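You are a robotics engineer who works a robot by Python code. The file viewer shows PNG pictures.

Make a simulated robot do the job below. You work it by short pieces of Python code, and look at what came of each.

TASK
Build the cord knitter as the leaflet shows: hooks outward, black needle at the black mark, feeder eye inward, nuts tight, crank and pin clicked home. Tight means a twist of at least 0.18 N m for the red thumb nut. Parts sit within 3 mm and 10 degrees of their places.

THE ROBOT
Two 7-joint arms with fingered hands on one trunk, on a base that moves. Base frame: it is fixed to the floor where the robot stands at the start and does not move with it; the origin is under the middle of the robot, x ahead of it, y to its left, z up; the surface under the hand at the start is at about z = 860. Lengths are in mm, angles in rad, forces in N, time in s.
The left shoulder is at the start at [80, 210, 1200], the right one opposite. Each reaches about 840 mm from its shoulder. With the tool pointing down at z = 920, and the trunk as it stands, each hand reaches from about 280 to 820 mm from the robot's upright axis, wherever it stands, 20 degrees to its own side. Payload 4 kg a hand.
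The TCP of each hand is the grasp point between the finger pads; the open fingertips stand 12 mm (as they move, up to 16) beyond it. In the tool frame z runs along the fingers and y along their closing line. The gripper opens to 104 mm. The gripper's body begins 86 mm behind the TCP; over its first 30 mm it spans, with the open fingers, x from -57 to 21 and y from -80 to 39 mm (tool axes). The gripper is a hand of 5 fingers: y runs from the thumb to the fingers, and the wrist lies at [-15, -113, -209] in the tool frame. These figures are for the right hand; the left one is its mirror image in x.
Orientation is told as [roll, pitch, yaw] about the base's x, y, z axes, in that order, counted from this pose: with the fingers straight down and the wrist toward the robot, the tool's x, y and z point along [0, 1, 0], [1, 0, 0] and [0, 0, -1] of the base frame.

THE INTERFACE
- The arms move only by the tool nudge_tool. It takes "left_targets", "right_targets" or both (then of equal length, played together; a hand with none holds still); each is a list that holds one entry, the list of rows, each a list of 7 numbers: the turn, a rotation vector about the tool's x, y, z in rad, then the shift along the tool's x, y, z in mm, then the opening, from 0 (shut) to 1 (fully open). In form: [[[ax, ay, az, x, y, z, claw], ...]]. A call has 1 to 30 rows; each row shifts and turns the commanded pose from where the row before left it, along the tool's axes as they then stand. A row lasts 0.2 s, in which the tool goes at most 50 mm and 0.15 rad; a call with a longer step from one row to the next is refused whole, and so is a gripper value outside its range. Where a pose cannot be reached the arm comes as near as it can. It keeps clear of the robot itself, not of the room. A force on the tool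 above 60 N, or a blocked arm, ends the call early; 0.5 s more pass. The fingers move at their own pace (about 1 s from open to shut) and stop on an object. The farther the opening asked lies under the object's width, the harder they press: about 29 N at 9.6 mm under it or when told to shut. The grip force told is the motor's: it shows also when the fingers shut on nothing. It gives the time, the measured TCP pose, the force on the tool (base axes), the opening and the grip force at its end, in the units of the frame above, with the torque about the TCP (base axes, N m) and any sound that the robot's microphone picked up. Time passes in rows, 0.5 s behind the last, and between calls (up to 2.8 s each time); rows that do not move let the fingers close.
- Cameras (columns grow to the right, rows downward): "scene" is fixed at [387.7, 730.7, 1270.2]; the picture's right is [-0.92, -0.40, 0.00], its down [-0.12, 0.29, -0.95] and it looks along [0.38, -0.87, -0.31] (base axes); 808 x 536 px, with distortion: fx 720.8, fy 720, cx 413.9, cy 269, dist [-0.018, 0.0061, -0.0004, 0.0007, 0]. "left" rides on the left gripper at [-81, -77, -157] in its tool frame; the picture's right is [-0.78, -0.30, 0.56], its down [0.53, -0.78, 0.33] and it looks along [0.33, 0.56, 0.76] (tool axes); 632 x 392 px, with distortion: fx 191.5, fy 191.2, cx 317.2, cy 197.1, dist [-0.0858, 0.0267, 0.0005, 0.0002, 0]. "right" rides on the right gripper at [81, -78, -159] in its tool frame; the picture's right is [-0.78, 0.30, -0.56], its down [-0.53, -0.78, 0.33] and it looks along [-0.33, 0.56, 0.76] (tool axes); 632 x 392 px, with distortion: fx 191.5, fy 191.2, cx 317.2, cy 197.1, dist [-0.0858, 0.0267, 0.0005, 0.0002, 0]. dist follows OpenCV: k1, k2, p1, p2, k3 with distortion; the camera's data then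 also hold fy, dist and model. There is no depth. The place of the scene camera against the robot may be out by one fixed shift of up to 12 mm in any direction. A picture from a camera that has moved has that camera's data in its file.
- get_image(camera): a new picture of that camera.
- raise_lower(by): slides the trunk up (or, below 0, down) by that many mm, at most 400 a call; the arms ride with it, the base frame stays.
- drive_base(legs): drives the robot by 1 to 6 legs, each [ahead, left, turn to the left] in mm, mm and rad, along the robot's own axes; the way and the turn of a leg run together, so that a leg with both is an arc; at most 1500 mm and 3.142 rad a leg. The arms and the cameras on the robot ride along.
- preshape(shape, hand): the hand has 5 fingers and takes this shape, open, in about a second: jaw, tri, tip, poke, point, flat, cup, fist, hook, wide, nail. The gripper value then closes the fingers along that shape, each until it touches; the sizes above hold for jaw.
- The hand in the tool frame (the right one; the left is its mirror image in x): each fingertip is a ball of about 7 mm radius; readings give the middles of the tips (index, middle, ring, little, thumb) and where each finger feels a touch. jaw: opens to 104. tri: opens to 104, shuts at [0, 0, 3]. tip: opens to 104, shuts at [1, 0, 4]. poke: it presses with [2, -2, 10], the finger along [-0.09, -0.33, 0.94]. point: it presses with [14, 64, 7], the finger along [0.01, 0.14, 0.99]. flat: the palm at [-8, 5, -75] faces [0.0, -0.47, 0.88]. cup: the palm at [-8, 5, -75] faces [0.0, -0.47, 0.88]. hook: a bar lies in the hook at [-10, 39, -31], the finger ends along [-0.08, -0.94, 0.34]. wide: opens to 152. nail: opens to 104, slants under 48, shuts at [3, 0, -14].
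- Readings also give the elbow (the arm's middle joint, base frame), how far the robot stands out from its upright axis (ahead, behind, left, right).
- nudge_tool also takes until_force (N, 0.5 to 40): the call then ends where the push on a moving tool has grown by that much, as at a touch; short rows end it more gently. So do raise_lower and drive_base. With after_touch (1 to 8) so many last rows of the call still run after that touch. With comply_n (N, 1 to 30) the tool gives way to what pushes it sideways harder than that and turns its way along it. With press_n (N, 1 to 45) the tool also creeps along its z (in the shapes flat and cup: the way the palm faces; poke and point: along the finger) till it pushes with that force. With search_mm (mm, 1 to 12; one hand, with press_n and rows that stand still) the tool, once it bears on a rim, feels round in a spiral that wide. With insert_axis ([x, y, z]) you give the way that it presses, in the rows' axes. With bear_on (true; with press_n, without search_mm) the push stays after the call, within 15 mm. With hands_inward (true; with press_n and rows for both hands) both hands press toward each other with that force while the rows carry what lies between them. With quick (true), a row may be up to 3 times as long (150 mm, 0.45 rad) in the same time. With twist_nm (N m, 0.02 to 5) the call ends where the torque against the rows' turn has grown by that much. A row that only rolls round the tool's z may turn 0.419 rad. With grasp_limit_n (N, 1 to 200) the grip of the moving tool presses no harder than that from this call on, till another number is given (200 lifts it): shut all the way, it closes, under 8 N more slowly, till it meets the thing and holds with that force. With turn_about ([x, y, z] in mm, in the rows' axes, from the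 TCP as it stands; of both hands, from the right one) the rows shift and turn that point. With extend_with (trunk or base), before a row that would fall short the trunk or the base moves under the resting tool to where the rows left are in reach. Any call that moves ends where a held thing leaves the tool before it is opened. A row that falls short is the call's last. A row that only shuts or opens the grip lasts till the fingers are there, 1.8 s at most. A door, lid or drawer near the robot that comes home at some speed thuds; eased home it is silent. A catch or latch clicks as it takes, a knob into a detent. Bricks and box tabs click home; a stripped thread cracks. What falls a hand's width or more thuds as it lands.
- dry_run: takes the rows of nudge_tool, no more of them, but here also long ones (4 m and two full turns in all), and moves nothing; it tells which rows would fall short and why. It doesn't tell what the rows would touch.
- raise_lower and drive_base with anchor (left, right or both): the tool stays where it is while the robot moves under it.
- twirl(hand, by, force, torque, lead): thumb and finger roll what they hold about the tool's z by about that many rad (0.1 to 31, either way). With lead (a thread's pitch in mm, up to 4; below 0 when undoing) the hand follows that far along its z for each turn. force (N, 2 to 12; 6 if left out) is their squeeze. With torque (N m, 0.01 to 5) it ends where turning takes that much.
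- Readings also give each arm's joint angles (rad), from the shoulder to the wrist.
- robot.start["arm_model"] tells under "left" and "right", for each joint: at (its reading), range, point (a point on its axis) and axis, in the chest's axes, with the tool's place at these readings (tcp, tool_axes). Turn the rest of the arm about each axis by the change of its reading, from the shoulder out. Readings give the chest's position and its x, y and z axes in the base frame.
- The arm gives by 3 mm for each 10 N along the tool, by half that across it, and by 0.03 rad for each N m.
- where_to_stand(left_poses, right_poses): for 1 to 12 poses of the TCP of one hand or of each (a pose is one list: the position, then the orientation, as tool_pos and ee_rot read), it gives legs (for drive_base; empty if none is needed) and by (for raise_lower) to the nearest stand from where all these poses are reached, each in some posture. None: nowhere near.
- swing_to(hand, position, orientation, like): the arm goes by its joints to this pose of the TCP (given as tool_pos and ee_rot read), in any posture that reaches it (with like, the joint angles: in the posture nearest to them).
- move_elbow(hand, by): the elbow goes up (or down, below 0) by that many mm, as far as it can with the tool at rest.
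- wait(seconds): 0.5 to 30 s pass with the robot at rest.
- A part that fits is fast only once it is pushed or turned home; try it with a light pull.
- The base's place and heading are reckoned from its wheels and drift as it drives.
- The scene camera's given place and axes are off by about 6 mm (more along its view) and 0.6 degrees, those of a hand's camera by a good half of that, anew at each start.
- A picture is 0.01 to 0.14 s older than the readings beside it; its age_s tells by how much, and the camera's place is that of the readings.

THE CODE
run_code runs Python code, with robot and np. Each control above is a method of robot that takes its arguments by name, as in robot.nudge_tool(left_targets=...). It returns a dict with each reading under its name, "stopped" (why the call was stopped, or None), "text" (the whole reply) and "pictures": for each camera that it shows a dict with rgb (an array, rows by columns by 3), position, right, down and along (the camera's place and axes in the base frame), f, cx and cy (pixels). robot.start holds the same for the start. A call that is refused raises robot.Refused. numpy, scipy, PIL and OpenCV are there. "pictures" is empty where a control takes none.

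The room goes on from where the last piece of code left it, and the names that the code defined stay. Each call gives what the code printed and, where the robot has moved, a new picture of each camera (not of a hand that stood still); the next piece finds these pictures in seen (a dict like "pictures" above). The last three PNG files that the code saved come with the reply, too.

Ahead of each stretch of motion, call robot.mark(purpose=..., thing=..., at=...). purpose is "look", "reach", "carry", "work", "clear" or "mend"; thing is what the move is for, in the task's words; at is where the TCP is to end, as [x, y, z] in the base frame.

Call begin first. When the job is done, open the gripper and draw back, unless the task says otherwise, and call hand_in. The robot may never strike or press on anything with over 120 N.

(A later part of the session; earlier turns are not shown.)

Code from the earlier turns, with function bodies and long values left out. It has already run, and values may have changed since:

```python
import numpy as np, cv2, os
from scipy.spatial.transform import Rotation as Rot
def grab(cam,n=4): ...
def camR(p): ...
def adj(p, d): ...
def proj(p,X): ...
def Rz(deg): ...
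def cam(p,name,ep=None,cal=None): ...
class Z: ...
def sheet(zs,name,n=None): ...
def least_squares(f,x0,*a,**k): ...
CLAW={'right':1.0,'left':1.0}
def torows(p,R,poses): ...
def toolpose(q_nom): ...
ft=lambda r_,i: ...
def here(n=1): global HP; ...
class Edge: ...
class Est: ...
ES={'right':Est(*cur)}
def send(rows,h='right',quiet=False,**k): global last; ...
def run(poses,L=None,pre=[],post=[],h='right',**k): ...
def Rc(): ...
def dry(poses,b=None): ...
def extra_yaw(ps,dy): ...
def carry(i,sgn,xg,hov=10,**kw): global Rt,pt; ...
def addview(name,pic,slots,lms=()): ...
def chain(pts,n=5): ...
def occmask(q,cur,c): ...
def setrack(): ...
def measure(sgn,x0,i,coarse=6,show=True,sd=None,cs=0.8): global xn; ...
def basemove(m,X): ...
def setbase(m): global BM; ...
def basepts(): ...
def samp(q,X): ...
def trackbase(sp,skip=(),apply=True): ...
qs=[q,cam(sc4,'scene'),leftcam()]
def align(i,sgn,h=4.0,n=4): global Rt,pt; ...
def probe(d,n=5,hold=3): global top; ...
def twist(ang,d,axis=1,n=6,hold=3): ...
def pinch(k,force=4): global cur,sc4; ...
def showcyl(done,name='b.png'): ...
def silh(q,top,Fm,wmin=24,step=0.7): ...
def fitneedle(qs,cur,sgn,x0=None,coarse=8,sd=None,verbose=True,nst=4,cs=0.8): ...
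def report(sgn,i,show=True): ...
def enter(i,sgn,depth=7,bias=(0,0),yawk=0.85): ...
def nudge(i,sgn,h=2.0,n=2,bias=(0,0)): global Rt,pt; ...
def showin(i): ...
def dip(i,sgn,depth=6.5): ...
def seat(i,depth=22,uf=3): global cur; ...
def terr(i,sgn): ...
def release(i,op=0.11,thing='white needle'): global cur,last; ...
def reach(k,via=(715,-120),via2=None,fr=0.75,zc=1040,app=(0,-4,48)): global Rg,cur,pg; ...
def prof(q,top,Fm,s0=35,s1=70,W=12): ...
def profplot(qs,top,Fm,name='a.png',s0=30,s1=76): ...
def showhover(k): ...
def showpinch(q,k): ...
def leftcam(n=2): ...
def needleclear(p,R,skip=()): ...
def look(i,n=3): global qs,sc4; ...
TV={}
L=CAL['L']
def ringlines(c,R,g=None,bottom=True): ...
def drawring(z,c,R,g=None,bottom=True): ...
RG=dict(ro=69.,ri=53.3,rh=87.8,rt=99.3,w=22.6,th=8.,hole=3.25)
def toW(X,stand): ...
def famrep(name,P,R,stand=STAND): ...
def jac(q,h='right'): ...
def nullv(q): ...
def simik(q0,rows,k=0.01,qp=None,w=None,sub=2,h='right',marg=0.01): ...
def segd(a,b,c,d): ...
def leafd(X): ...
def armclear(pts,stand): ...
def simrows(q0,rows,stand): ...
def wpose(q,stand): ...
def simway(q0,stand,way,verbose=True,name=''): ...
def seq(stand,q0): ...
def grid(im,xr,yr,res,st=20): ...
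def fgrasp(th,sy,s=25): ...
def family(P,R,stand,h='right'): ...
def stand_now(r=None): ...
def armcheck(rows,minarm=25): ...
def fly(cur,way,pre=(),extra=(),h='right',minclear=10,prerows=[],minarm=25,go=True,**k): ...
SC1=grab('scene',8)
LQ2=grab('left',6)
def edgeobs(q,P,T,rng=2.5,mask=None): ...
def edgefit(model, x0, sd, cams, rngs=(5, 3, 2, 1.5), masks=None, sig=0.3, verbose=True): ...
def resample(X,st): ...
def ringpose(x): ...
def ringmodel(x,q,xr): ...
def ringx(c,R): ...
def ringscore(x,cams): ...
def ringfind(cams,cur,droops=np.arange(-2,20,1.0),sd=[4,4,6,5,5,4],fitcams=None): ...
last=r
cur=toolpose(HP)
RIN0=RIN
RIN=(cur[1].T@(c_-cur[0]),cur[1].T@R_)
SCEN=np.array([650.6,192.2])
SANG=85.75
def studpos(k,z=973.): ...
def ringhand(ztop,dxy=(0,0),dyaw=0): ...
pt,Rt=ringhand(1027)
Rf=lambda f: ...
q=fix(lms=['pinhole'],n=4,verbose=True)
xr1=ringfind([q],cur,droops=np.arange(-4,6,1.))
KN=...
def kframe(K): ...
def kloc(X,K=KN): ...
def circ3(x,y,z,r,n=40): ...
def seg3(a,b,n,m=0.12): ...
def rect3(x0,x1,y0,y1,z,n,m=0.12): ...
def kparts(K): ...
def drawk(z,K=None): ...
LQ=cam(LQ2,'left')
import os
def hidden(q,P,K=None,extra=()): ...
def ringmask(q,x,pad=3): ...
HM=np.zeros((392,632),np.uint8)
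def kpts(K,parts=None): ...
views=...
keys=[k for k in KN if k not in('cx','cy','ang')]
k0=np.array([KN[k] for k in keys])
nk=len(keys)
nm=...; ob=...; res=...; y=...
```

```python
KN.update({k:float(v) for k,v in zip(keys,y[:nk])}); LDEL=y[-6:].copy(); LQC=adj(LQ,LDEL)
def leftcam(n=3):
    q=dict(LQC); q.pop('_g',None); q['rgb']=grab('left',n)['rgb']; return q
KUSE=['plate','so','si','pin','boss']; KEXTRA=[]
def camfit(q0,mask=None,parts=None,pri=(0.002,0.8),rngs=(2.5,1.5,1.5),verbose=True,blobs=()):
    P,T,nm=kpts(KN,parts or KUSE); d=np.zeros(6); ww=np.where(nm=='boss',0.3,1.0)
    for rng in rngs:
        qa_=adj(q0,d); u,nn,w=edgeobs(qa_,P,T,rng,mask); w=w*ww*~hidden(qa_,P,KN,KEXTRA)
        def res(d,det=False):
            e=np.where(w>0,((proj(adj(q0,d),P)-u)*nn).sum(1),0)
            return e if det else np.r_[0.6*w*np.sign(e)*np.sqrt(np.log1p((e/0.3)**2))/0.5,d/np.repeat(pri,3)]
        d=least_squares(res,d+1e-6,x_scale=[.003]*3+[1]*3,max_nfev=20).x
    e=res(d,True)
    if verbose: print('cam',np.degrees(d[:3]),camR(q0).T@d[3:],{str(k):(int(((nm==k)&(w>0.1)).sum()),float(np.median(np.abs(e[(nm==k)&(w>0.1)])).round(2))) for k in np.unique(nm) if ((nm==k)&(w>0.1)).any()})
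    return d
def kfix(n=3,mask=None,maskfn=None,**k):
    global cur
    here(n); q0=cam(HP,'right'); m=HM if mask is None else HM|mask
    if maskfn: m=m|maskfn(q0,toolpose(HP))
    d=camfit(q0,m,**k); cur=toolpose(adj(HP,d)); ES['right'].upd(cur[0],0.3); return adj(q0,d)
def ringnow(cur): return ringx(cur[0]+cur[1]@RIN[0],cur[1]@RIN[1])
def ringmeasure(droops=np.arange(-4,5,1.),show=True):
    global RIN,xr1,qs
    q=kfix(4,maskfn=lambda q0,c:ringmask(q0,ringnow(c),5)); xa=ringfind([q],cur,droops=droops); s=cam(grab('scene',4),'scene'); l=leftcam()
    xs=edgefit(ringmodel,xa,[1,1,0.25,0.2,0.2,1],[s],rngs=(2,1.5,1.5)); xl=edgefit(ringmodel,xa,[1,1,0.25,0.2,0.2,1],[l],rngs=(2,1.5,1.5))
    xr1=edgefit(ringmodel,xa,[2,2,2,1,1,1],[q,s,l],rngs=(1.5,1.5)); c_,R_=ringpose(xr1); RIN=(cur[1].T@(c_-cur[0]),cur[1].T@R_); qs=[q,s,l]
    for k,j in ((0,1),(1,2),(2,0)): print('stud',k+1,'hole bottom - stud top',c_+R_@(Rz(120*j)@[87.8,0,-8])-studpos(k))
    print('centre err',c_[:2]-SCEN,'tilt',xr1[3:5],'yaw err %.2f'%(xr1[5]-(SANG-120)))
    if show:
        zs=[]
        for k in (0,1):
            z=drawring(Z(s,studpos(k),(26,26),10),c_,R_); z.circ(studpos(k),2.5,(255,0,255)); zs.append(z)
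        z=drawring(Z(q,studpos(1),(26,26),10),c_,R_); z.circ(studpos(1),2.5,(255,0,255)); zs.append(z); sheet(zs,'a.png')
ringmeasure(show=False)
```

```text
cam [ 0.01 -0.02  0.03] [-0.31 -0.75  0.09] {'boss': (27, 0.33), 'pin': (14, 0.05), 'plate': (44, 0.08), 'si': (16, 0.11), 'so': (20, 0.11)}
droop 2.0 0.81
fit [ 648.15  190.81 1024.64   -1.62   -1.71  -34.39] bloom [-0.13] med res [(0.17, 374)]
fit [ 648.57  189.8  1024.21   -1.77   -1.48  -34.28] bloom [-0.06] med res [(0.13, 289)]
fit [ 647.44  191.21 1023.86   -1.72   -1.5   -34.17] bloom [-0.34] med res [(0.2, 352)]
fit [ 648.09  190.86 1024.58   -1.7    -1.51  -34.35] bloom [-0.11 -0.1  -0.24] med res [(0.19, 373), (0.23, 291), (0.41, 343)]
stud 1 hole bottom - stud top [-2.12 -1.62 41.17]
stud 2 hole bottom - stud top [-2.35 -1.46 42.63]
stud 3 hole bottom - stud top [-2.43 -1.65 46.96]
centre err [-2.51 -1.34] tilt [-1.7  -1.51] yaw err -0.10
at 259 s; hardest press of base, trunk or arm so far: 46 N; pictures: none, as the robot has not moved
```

```python
def ringmove(zs,fr,uf=None,bias=(0,0),L=100):
    global pt,Rt
    p,R=ES['right'].base(L); c0=p+R@RIN[0]; poses=[]
    pt,Rt=ringhand(zs[-1],bias); rv=Rot.from_matrix(R.T@Rt).as_rotvec(); c1=pt+Rt@RIN[0]
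    for z_,a in zip(zs,fr):
        Ra_=R@Rot.from_rotvec(rv*a).as_matrix(); c=c0+a*(c1-c0); c[2]=z_; poses.append((c-Ra_@RIN[0],Ra_,CLAW['right']))
    rows=torows(p,R,poses); print(dry(poses,(p,R))); armcheck(rows)
    r=send(rows,**({'until_force':uf} if uf else {})); print(r.get('right_touch')); return r
r=ringmove([1023,1020,1015,1008,1001,994,989,986],[0.55,0.95,1,1,1,1,1,1],uf=2.5)
ringmeasure()
```

```text
every row is in reach
arm: err 0.0 clear 107 (table) lim 0.60 elbow [ 514. -184. 1069.] q [ 0.66  0.55 -0.51  1.46  0.53 -1.31 -0.09]
t 261.2 stop None pos [721.3 146.4 983.3] rpy [10.37 -0.8  56.38] F [-0.1, 0.2, -0.7] M [-0.03, -0.05, 0.01] w 14.1 g 22.1 elbow [514.7, -184.0, 1063.5] q [0.651, 0.545, -0.501, 1.45, 0.527, -1.293, -0.101] tips [8.3, 13.1, 3.4] [0.5, -17.9, 3.1] {'right_touch': [[8.7, 9.5, 3.5], [-8.8, 8.9, 3.7], None, None, [-0.8, -12.9, 2.6]], "right joints allow a turn about the tool's z of": [2.618, -1.745], 'hardest press of base, trunk or arm so far': '46 N', 'stops so far': 1}
[[8.7, 9.5, 3.5], [-8.8, 8.9, 3.7], None, None, [-0.8, -12.9, 2.6]]
cam [-0.04  0.04  0.04] [ 0.04 -0.47 -0.16] {'boss': (22, 0.52), 'pin': (14, 0.05), 'plate': (29, 0.06), 'si': (16, 0.22), 'so': (16, 0.15)}
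droop 1.0 0.71
fit [649.55 193.01 982.31  -0.43  -0.82 -34.58] bloom [-0.13] med res [(0.16, 367)]
fit [649.38 192.7  981.95  -0.42  -0.79 -34.38] bloom [-0.06] med res [(0.14, 328)]
fit [648.47 193.54 981.99  -0.64  -0.88 -34.3 ] bloom [-0.3] med res [(0.18, 367)]
fit [649.32 193.12 982.07  -0.43  -0.82 -34.54] bloom [-0.14 -0.1  -0.23] med res [(0.22, 365), (0.2, 328), (0.34, 366)]
stud 1 hole bottom - stud top [-0.72  0.82  0.52]
stud 2 hole bottom - stud top [-1.35  1.25  0.22]
stud 3 hole bottom - stud top [-1.42  0.5   2.48]
centre err [-1.28  0.92] tilt [-0.43 -0.82] yaw err -0.29
at 261 s; hardest press of base, trunk or arm so far: 46 N; pictures: scene, right, a.png
```

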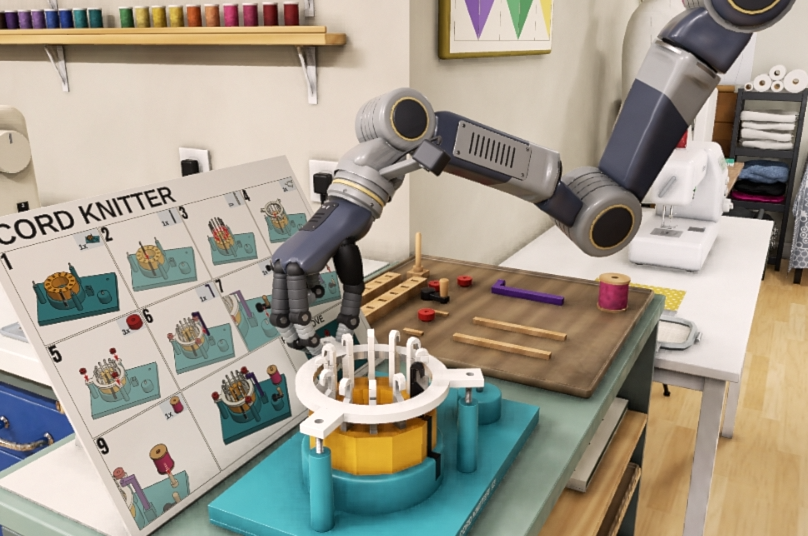

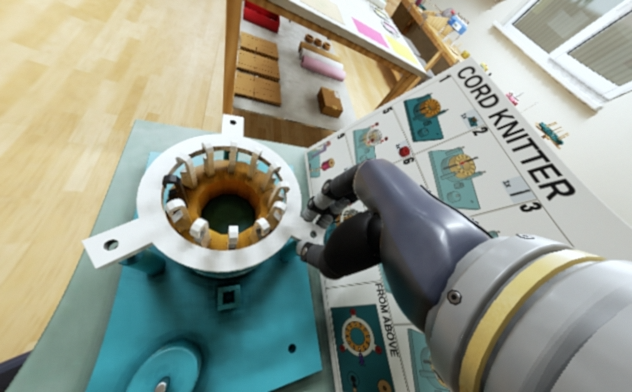

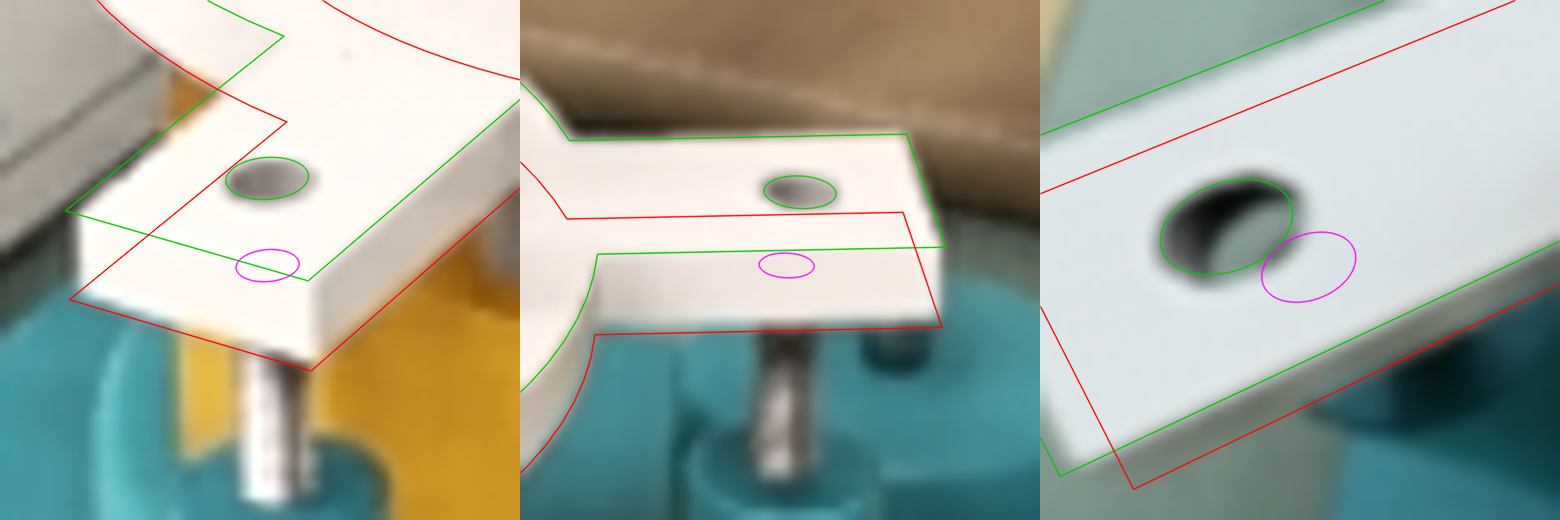

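```python
p,R=cur[0],Rc(); c0=p+R@RIN[0]; Q=Rz(0.22); poses=[]
for a,dz in ((0.7,0.5),(1,0.3),(1,-1.0),(1,-3),(1,-5.5),(1,-8)):
    Ra_=Rz(0.22*a)@R; poses.append((c0+[1.4*a,-0.85*a,dz]-Ra_@RIN[0],Ra_,0.0))
r=run(poses,L=2,until_force=2.5); print(r.get('right_touch'))
ringmeasure(droops=np.arange(-6,4,1.))
```

```text
t 263.0 stop stopped in row 6 (right hand): the force on the tool changed by as much as was asked; the commanded pose now lies on the row's line, as far along as the tool got pos [723.6 146.5 980.3] rpy [10.43 -0.86 56.32] F [-0.7, -0.9, -0.6] M [-0.04, -0.04, 0.03] w 13.8 g 22.2 elbow [514.7, -184.0, 1063.5] q [0.651, 0.545, -0.497, 1.436, 0.531, -1.283, -0.11] tips [9.1, 13.4, 3.7] [0.5, -17.9, 3.1] {'right_touch': [[9.0, 9.3, 4.4], [-9.0, 9.3, 2.9], None, None, [0.5, -13.5, 2.6]], "right joints allow a turn about the tool's z of": [2.618, -1.745], 'hardest press of base, trunk or arm so far': '46 N', 'stops so far': 1, 'stopped in row 6 (right hand)': "the force on the tool changed by as much as was asked; the commanded pose now lies on the row's line, as far along as the tool got"}
[[9.0, 9.3, 4.4], [-9.0, 9.3, 2.9], None, None, [0.5, -13.5, 2.6]]
cam [ 0.04 -0.05  0.06] [-0.73  0.18 -0.05] {'boss': (19, 0.75), 'pin': (14, 0.16), 'plate': (29, 0.08), 'si': (16, 0.2), 'so': (15, 0.13)}
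droop 3.0 0.28
fit [649.73 189.93 979.63  -1.56  -1.47 -32.78] bloom [-0.3] med res [(0.32, 293)]
fit [649.75 189.9  979.92  -0.77  -0.63 -30.55] bloom [-0.14] med res [(0.43, 209)]
fit [649.64 190.37 979.21  -0.84  -0.79 -32.46] bloom [-0.35] med res [(0.21, 369)]
fit [649.55 190.17 980.95   0.45  -0.14 -32.28] bloom [-0.1  -0.1  -0.29] med res [(0.17, 343), (0.24, 202), (0.26, 368)]
stud 1 hole bottom - stud top [-4.04 -1.8   0.64]
stud 2 hole bottom - stud top [ 0.32 -4.65 -0.55]
stud 3 hole bottom - stud top [ 0.62  0.55 -0.24]
centre err [-1.05 -2.03] tilt [ 0.45 -0.14] yaw err 1.97
at 263 s; hardest press of base, trunk or arm so far: 46 N; pictures: scene, right, a.png
```

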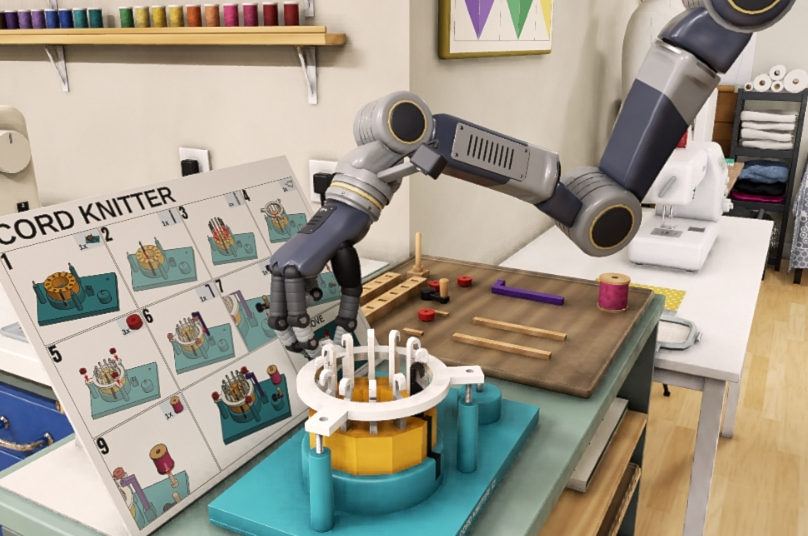

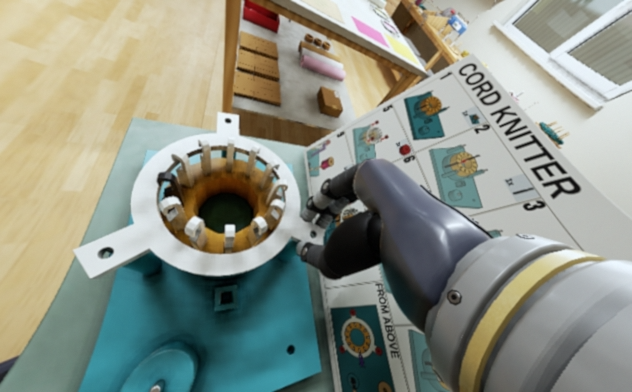

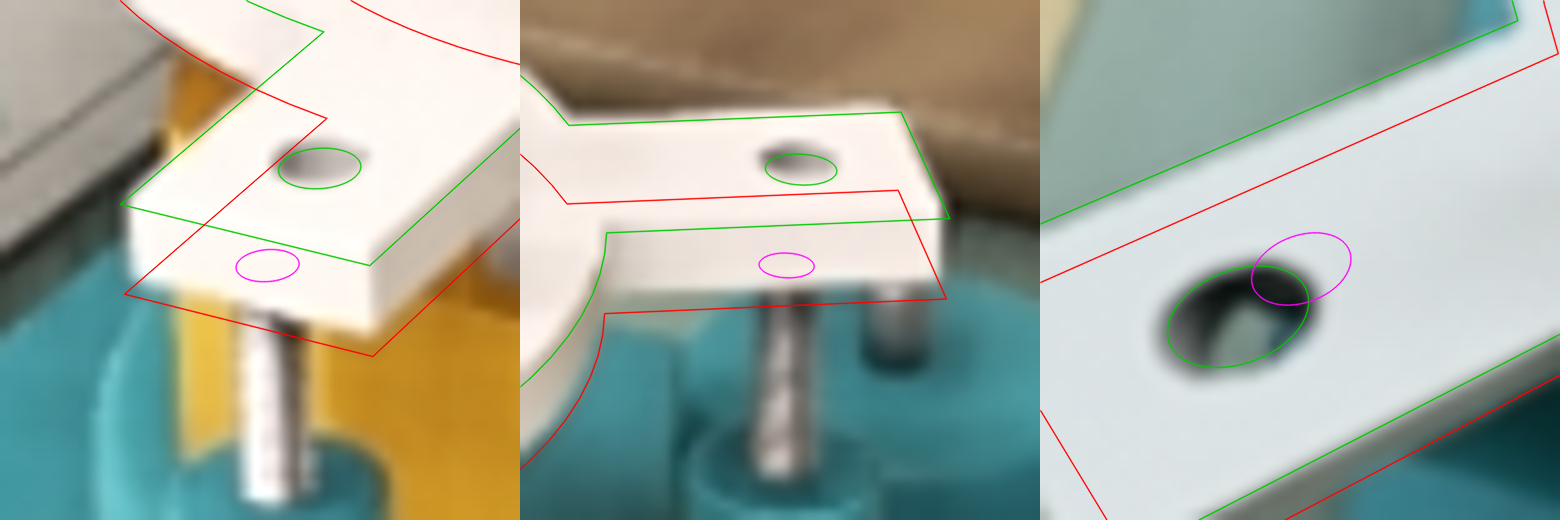

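```python
s=grab('scene',4); trackbase(s,apply=False)
for it in range(2): ringmeasure(droops=np.arange(-3,3,0.5),show=(it==1))
c_,R_=ringpose(xr1); q=qs[0]
z=drawring(Z(q,studpos(2),(45,40),10),c_,R_); z.circ(studpos(2),2.5,(255,0,255))
for i in (0,1,4): z.ball(cur[0]+cur[1]@ft(last,i),7,(0,0,255))
z2=drawring(Z(qs[1],studpos(2),(45,40),10),c_,R_); z2.circ(studpos(2),2.5,(255,0,255))
sheet([z,z2],'b.png'); print(RIN[0],np.degrees(Rot.from_matrix(RIN[1]@RIN0[1].T).as_rotvec()))
```

```text
base [-0.11 -2.53  0.53] change [-0.03  0.08 -0.05] {'front': 0.26, 'left': 0.18, 'stud1': 0.1, 'stud2': 0.35}
cam [ 0.04 -0.05  0.07] [-0.7   0.19 -0.05] {'boss': (19, 0.79), 'pin': (14, 0.15), 'plate': (28, 0.07), 'si': (16, 0.18), 'so': (15, 0.14)}
droop 0.0 0.76
fit [649.74 190.01 981.25   0.84   0.22 -32.35] bloom [-0.16] med res [(0.18, 366)]
fit [650.12 189.25 980.99   0.8    0.4  -32.2 ] bloom [-0.05] med res [(0.13, 305)]
fit [648.99 190.5  980.92   0.64   0.21 -31.97] bloom [-0.32] med res [(0.18, 368)]
fit [649.72 190.05 981.3    0.8    0.39 -32.29] bloom [-0.16 -0.07 -0.23] med res [(0.17, 365), (0.19, 309), (0.34, 369)]
stud 1 hole bottom - stud top [-3.93 -1.88  1.5 ]
stud 2 hole bottom - stud top [ 0.42 -4.73  0.26]
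stud 3 hole bottom - stud top [ 0.71  0.49 -0.86]
centre err [-0.88 -2.15] tilt [0.8  0.39] yaw err 1.96
cam [ 0.04 -0.05  0.07] [-0.7   0.19 -0.03] {'boss': (20, 0.78), 'pin': (14, 0.16), 'plate': (28, 0.08), 'si': (16, 0.21), 'so': (15, 0.13)}
droop 0.0 0.8
fit [649.74 190.01 981.27   0.84   0.22 -32.35] bloom [-0.16] med res [(0.18, 365)]
fit [650.1  189.29 981.     0.79   0.4  -32.2 ] bloom [-0.05] med res [(0.13, 307)]
fit [648.98 190.5  980.95   0.64   0.21 -31.97] bloom [-0.32] med res [(0.17, 368)]
fit [649.72 190.06 981.31   0.8    0.39 -32.28] bloom [-0.15 -0.07 -0.23] med res [(0.17, 367), (0.19, 310), (0.34, 369)]
stud 1 hole bottom - stud top [-3.94 -1.87  1.52]
stud 2 hole bottom - stud top [ 0.42 -4.72  0.26]
stud 3 hole bottom - stud top [ 0.71  0.5  -0.86]
centre err [-0.88 -2.14] tilt [0.8  0.39] yaw err 1.97
[83.78 -4.44 13.97] [ 0.66 -9.66 -1.64]
at 263 s; hardest press of base, trunk or arm so far: 46 N; pictures: a.png, b.png
```

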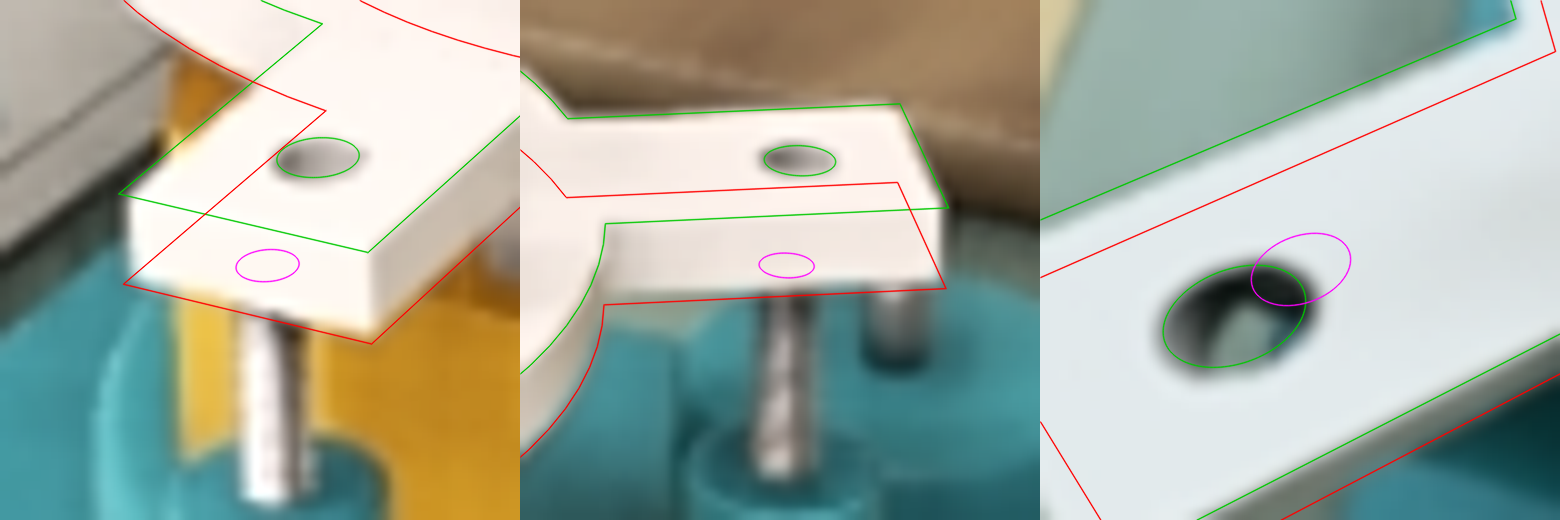

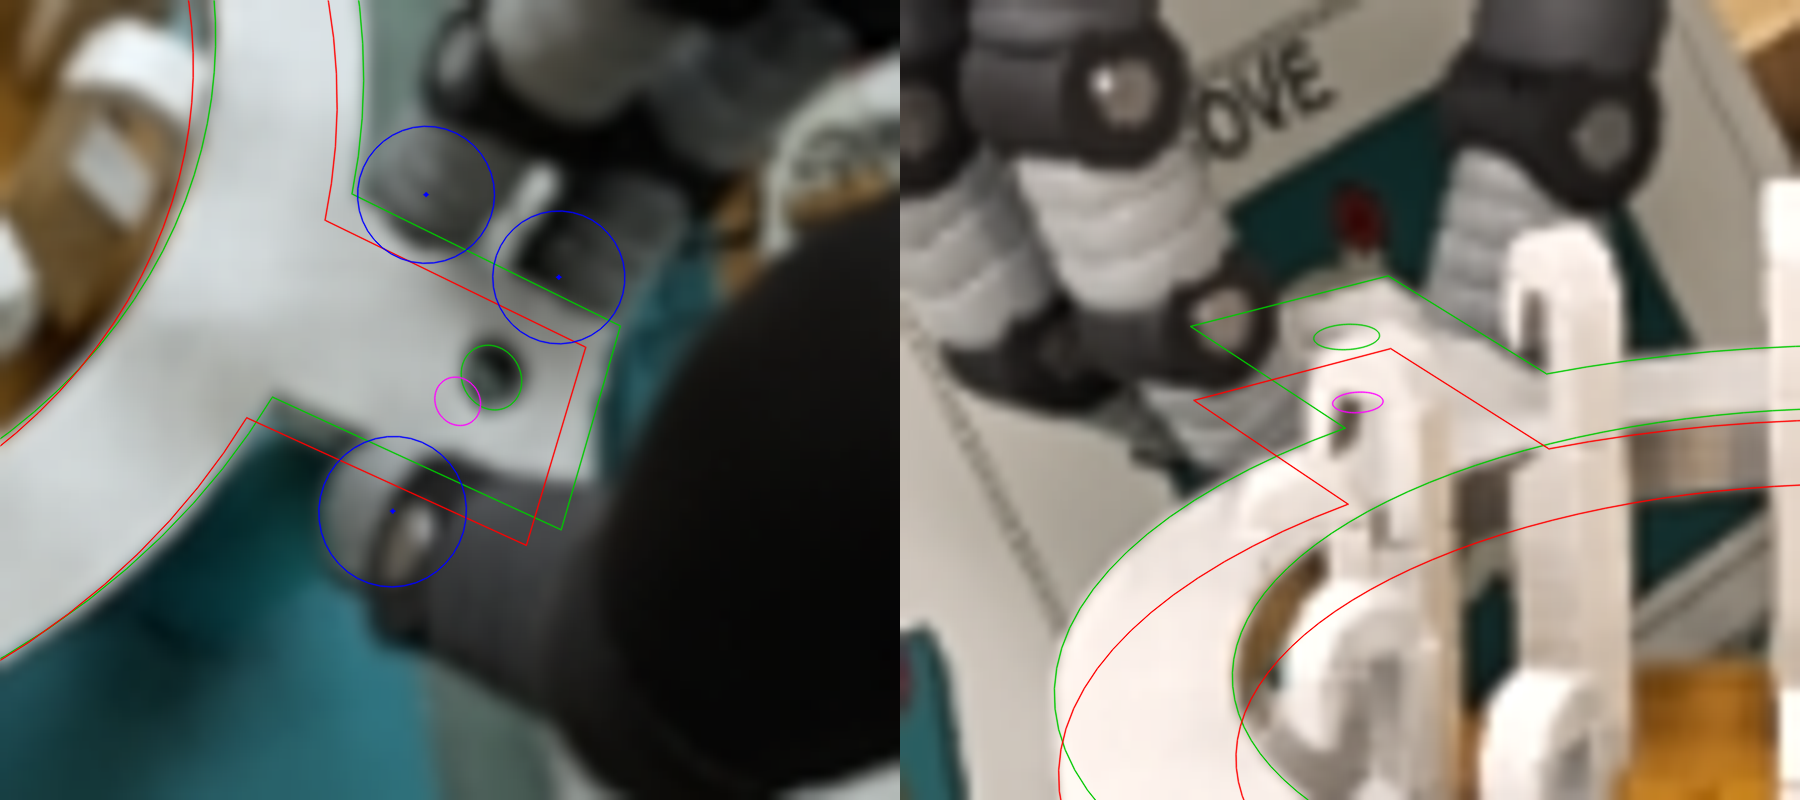

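```python
robot.mark(purpose='mend',thing='white ring',at=(cur[0]+[0,0,1.5]).tolist())
ES['right']=Est(cur[0],Rc()); ES['right'].L=0
def ringabout(dxy,dyaw,dzs,fr,tilt=None,L=None,**k):
    # move hole C by dxy and turn about it
    p,R=cur[0],Rc(); hC=RIN[0]+RIN[1]@[87.8,0,-8]; h0=p+R@hC; poses=[]; tv=np.zeros(3) if tilt is None else np.radians([tilt[0],tilt[1],0])
    for dz,a in zip(dzs,fr):
        Ra_=Rot.from_rotvec(tv*a).as_matrix()@Rz(dyaw*a)@R; poses.append((h0+[dxy[0]*a,dxy[1]*a,dz]-Ra_@hC,Ra_,CLAW['right']))
    r=run(poses,L=L,**k); print(r.get('right_touch')); return r
r=ringabout((-0.7,-0.5),-1.95,(1.2,1.8,1.8),(0.3,0.75,1),L=4)
ringmeasure(droops=np.arange(-3,4,0.5)); print(RIN[0],np.degrees(Rot.from_matrix(RIN[1]@RIN0[1].T).as_rotvec()))
```

```text
t 263.8 stop None pos [722.6 146.1 981.9] rpy [10.6  -0.52 55.  ] F [-0.5, 0.2, 0.0] M [-0.01, -0.08, 0.01] w 13.8 g 21.9 elbow [512.6, -187.1, 1063.9] q [0.648, 0.541, -0.496, 1.45, 0.51, -1.292, -0.077] tips [9.1, 13.4, 3.7] [0.5, -17.9, 3.1] {'right_touch': [[8.8, 9.9, 3.6], [-8.4, 9.1, 4.6], None, None, [0.2, -13.4, 2.9]], "right joints allow a turn about the tool's z of": [2.618, -1.745], 'hardest press of base, trunk or arm so far': '46 N', 'stops so far': 1}
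[[8.8, 9.9, 3.6], [-8.4, 9.1, 4.6], None, None, [0.2, -13.4, 2.9]]
cam [ 0.01 -0.09  0.1 ] [-0.4   0.06  0.43] {'boss': (20, 0.65), 'pin': (14, 0.06), 'plate': (29, 0.05), 'si': (16, 0.38), 'so': (15, 0.27)}
droop 0.5 0.78
fit [650.16 191.18 982.74   0.47   0.21 -33.66] bloom [-0.15] med res [(0.17, 368)]
fit [649.98 190.27 982.41   0.38   0.27 -33.45] bloom [-0.07] med res [(0.13, 309)]
fit [648.85 191.4  982.43   0.2    0.15 -33.23] bloom [-0.34] med res [(0.19, 366)]
fit [649.81 191.13 982.75   0.37   0.21 -33.58] bloom [-0.17 -0.12 -0.29] med res [(0.27, 360), (0.24, 309), (0.38, 366)]
stud 1 hole bottom - stud top [-1.84 -0.95  2.29]
stud 2 hole bottom - stud top [-0.37 -1.93  1.78]
stud 3 hole bottom - stud top [-0.25 -0.17  1.17]
centre err [-0.79 -1.07] tilt [0.37 0.21] yaw err 0.67
[83.92 -4.83 14.56] [  0.53 -10.24  -1.82]
at 264 s; hardest press of base, trunk or arm so far: 46 N; pictures: scene, a.png
```

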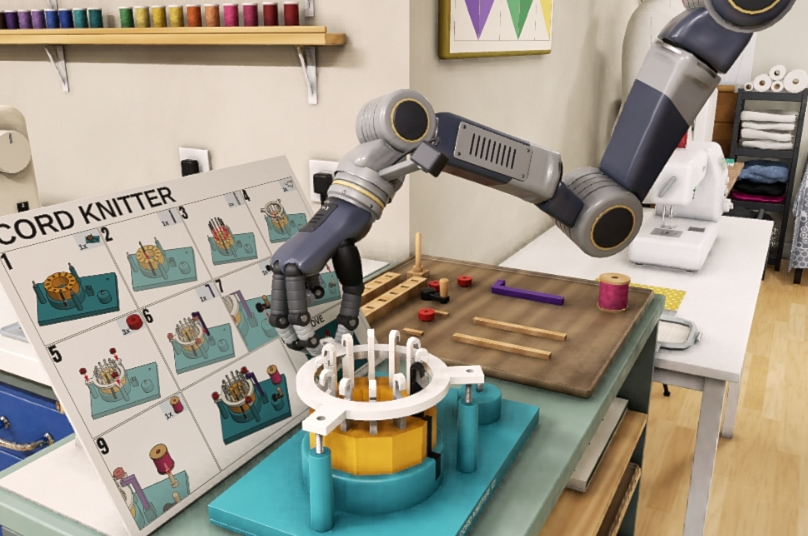

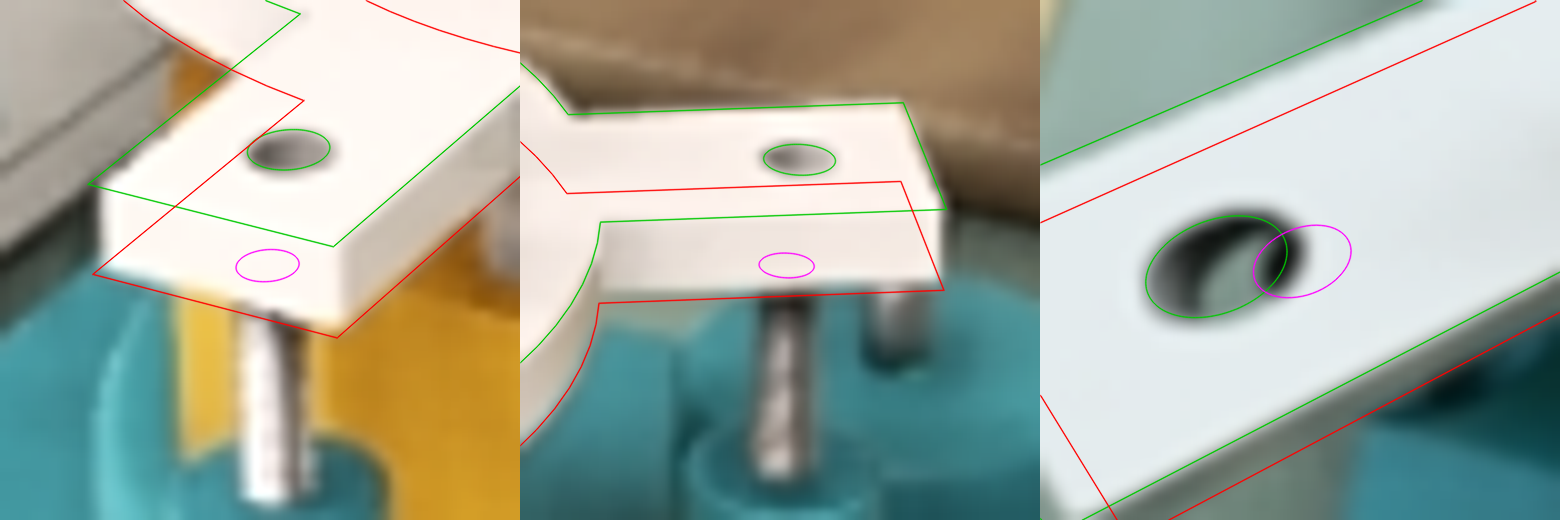

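```python
RG['th']=7.2
robot.mark(purpose='carry',thing='white ring',at=[722.,146.,960.])
r=ringabout((0.2,0.1),-0.75,(0,-0.5,-1.8,-3.2,-4.5),(0.6,1,1,1,1),L=2,until_force=2.5)
ringmeasure(droops=np.arange(-4,4,0.5)); print(RIN[0],np.degrees(Rot.from_matrix(RIN[1]@RIN0[1].T).as_rotvec()))
```

```text
t 265.3 stop None pos [723.5 147.1 978.2] rpy [10.77 -0.52 54.2 ] F [-0.1, -0.4, 0.0] M [-0.06, -0.05, -0.01] w 13.8 g 22.0 elbow [511.4, -183.7, 1063.7] q [0.644, 0.531, -0.496, 1.449, 0.497, -1.278, -0.065] tips [9.1, 13.4, 3.7] [0.5, -17.9, 3.1] {'right_touch': [[9.5, 8.5, 4.8], [-9.1, 9.3, 4.5], None, None, [0.0, -13.2, 3.2]], "right joints allow a turn about the tool's z of": [2.618, -1.745], 'hardest press of base, trunk or arm so far': '46 N', 'stops so far': 1}
[[9.5, 8.5, 4.8], [-9.1, 9.3, 4.5], None, None, [0.0, -13.2, 3.2]]
cam [-0.01 -0.08  0.12] [-1.32  0.49  0.23] {'boss': (20, 0.37), 'pin': (14, 0.1), 'plate': (26, 0.07), 'si': (16, 0.18), 'so': (16, 0.08)}
droop 0.0 0.73
fit [650.39 192.99 978.93   0.5    0.44 -34.19] bloom [-0.17] med res [(0.18, 369)]
fit [650.47 192.15 978.75   0.26   0.47 -34.34] bloom [-0.03] med res [(0.14, 303)]
fit [649.33 193.14 978.81   0.21   0.41 -34.12] bloom [-0.28] med res [(0.2, 365)]
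fit [650.15 192.99 979.1    0.25   0.46 -34.4 ] bloom [-0.16 -0.05 -0.23] med res [(0.19, 362), (0.2, 304), (0.35, 367)]
stud 1 hole bottom - stud top [-0.27  0.81 -1.57]
stud 2 hole bottom - stud top [-0.61  1.04 -1.42]
stud 3 hole bottom - stud top [-0.65  0.63 -2.7 ]
centre err [-0.45  0.79] tilt [0.25 0.46] yaw err -0.15
[83.81 -4.54 14.46] [  0.86 -10.19  -1.74]
at 265 s; hardest press of base, trunk or arm so far: 46 N; pictures: scene, right, a.png
```

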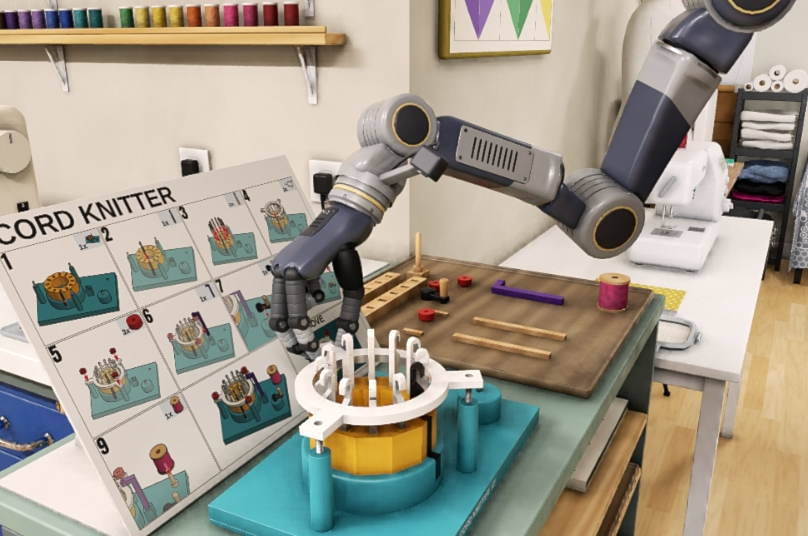

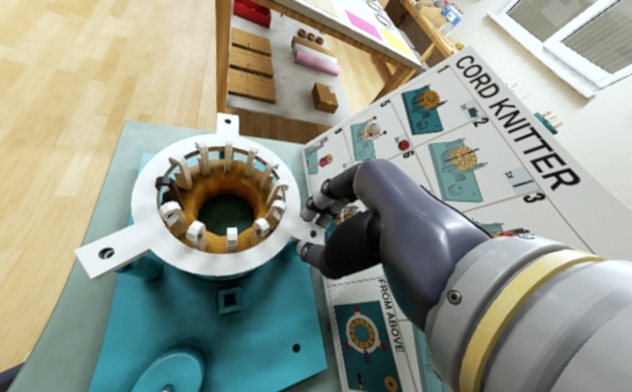

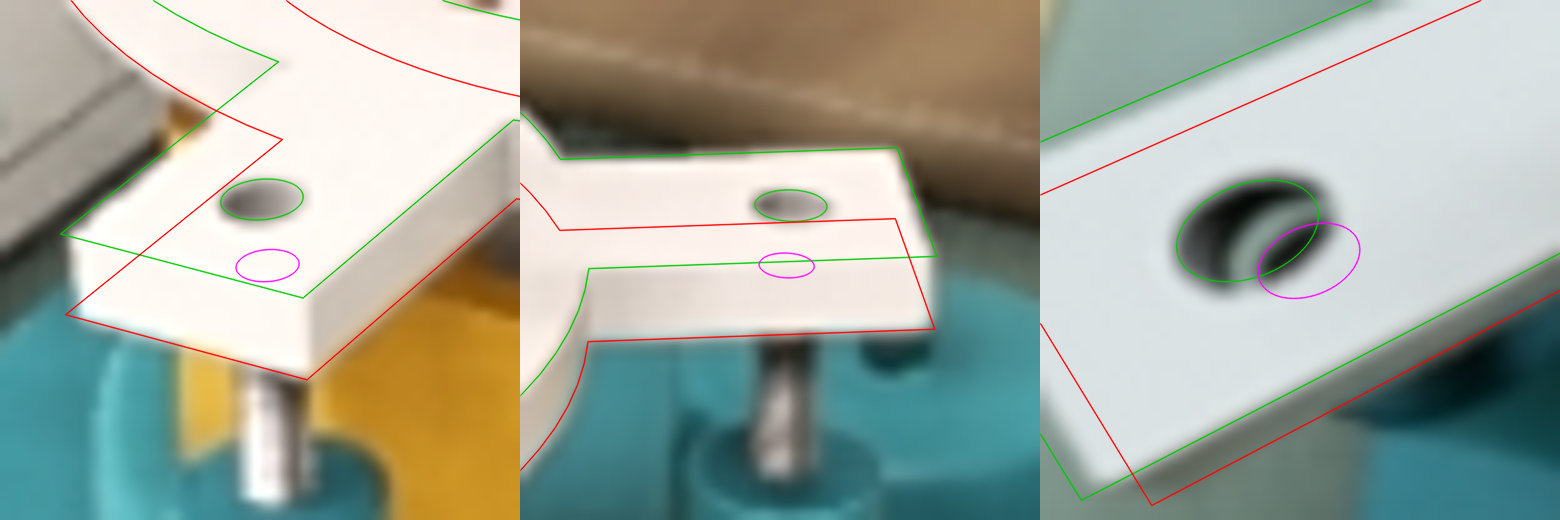

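```python
r=ringabout((0.4,-0.6),0,(-0.4,-2,-4,-6),(0.9,1,1,1),L=2,until_force=3)
ringmeasure(droops=np.arange(-5,4,0.5)); print(RIN[0],np.degrees(Rot.from_matrix(RIN[1]@RIN0[1].T).as_rotvec()))
```

```text
t 266.4 stop None pos [723.2 145.3 972.4] rpy [10.71 -0.52 54.2 ] F [0.0, -0.1, -1.7] M [-0.04, -0.04, -0.01] w 13.8 g 21.5 elbow [507.0, -183.6, 1062.4] q [0.646, 0.524, -0.496, 1.438, 0.499, -1.264, -0.077] tips [9.1, 13.4, 3.7] [0.5, -17.9, 3.1] {'right_touch': [[9.7, 9.4, 3.5], [-9.1, 8.7, 4.2], None, None, [-0.2, -12.4, 2.9]], "right joints allow a turn about the tool's z of": [2.618, -1.745], 'hardest press of base, trunk or arm so far': '46 N', 'stops so far': 1}
[[9.7, 9.4, 3.5], [-9.1, 8.7, 4.2], None, None, [-0.2, -12.4, 2.9]]
cam [ 0.01 -0.08  0.02] [-0.1  -0.77 -0.25] {'boss': (19, 0.22), 'pin': (14, 0.12), 'plate': (28, 0.06), 'si': (16, 0.22), 'so': (15, 0.17)}
droop 0.0 0.62
fit [651.2  192.78 973.1    0.11   0.46 -34.89] bloom [-0.14] med res [(0.18, 366)]
fit [651.08 192.11 972.98   0.12   0.47 -34.7 ] bloom [-0.06] med res [(0.14, 301)]
fit [649.93 193.02 973.05  -0.13   0.36 -34.54] bloom [-0.28] med res [(0.22, 367)]
fit [650.94 192.72 973.18   0.06   0.46 -34.8 ] bloom [-0.12 -0.09 -0.12] med res [(0.23, 357), (0.21, 302), (0.4, 368)]
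stud 1 hole bottom - stud top [ 1.12  0.47 -7.79]
stud 2 hole bottom - stud top [-0.08  1.29 -7.23]
stud 3 hole bottom - stud top [-0.2  -0.16 -8.45]
centre err [0.34 0.52] tilt [0.06 0.46] yaw err -0.55
[83.94 -4.01 14.64] [  0.88 -10.35  -1.31]
at 266 s; hardest press of base, trunk or arm so far: 46 N; pictures: scene, right, a.png
```

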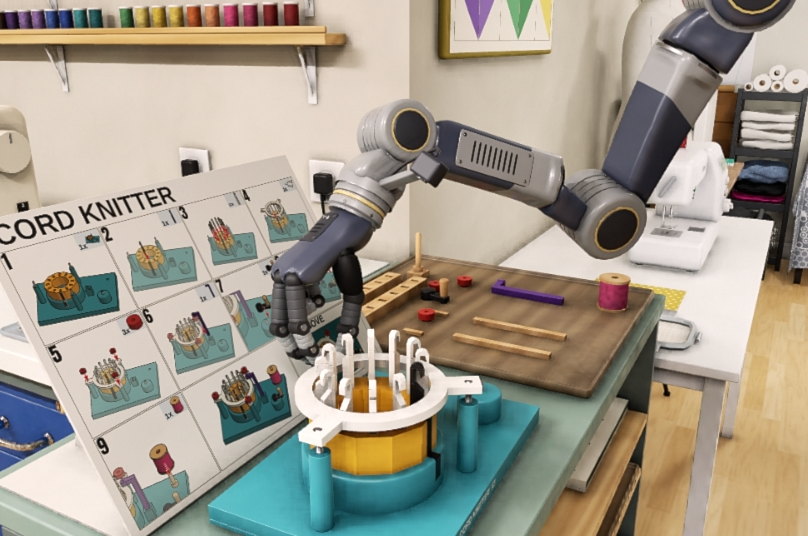

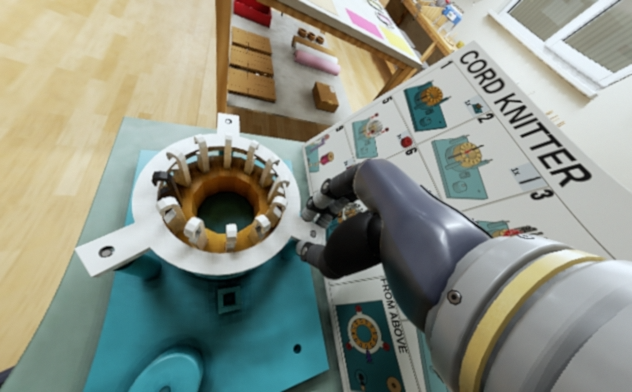

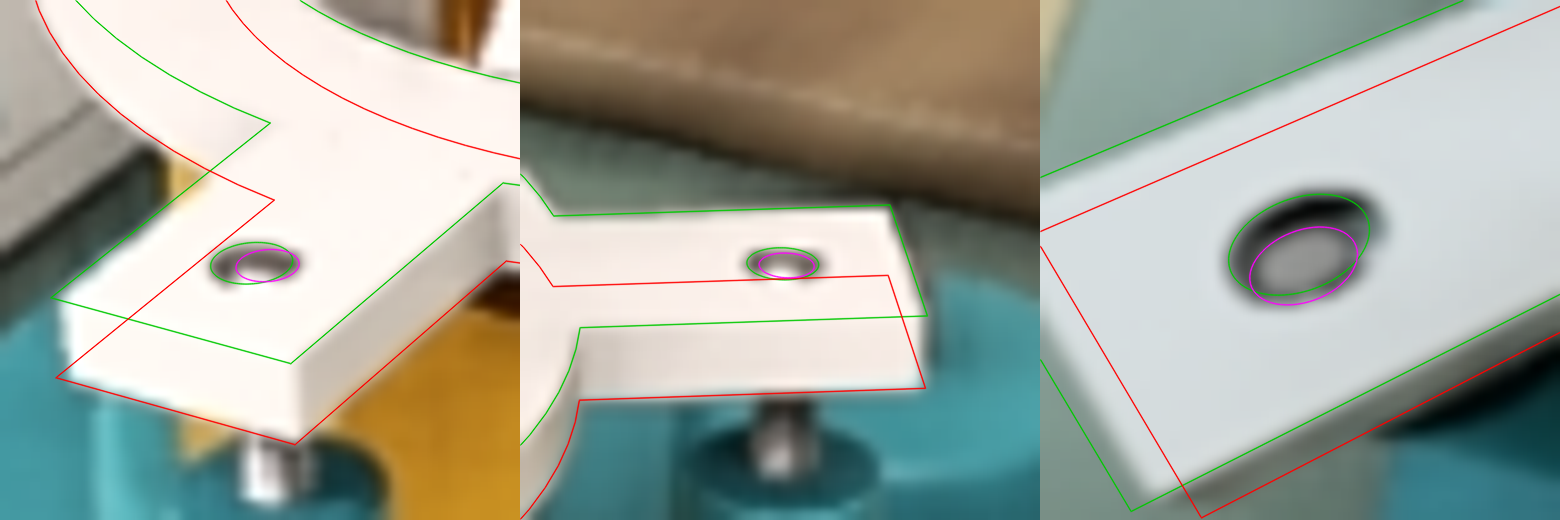

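```python
r=ringabout((0.1,0.0),0.25,(-2.5,-6,-9.5,-12,-13.6),(0.4,0.8,1,1,1),L=2,until_force=3)
ringmeasure(droops=np.arange(-5,4,0.5))
```

```text
t 268.2 stop stopped in row 5 (right hand): the force on the tool changed by as much as was asked; the commanded pose now lies on the row's line, as far along as the tool got pos [723.5 145.1 960.3] rpy [10.71 -0.52 54.2 ] F [0.3, 0.6, 0.9] M [-0.01, -0.06, 0.03] w 13.8 g 22.1 elbow [502.3, -187.0, 1055.3] q [0.646, 0.506, -0.496, 1.417, 0.496, -1.23, -0.093] tips [9.1, 13.4, 3.7] [0.2, -17.4, 3.1] {'right_touch': [[9.3, 8.9, 3.9], [-9.5, 8.7, 3.9], None, None, [-0.2, -12.6, 3.2]], "right joints allow a turn about the tool's z of": [2.443, -1.745], 'hardest press of base, trunk or arm so far': '46 N', 'stops so far': 1, 'stopped in row 5 (right hand)': "the force on the tool changed by as much as was asked; the commanded pose now lies on the row's line, as far along as the tool got"}
[[9.3, 8.9, 3.9], [-9.5, 8.7, 3.9], None, None, [-0.2, -12.6, 3.2]]
cam [ 0.   -0.11  0.06] [-0.93 -0.5  -0.77] {'boss': (15, 0.16), 'pin': (14, 0.14), 'plate': (32, 0.09), 'si': (16, 0.21), 'so': (16, 0.22)}
droop 0.5 0.64
fit [651.14 192.7  960.18   0.89  -0.15 -34.93] bloom [-0.23] med res [(0.25, 338)]
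fit [651.25 191.63 960.17   0.09   0.02 -34.61] bloom [-0.03] med res [(0.15, 301)]
fit [650.01 192.94 960.15   0.24  -0.33 -34.47] bloom [-0.37] med res [(0.21, 355)]
fit [650.89 192.65 960.65   0.16   0.   -34.64] bloom [-0.15 -0.07 -0.1 ] med res [(0.27, 342), (0.21, 303), (0.38, 356)]
stud 1 hole bottom - stud top [  0.89   0.42 -20.1 ]
stud 2 hole bottom - stud top [  0.03   1.01 -20.45]
stud 3 hole bottom - stud top [ -0.05  -0.02 -20.5 ]
centre err [0.29 0.45] tilt [0.16 0.  ] yaw err -0.39
at 268 s; hardest press of base, trunk or arm so far: 46 N; pictures: scene, right, a.png
```

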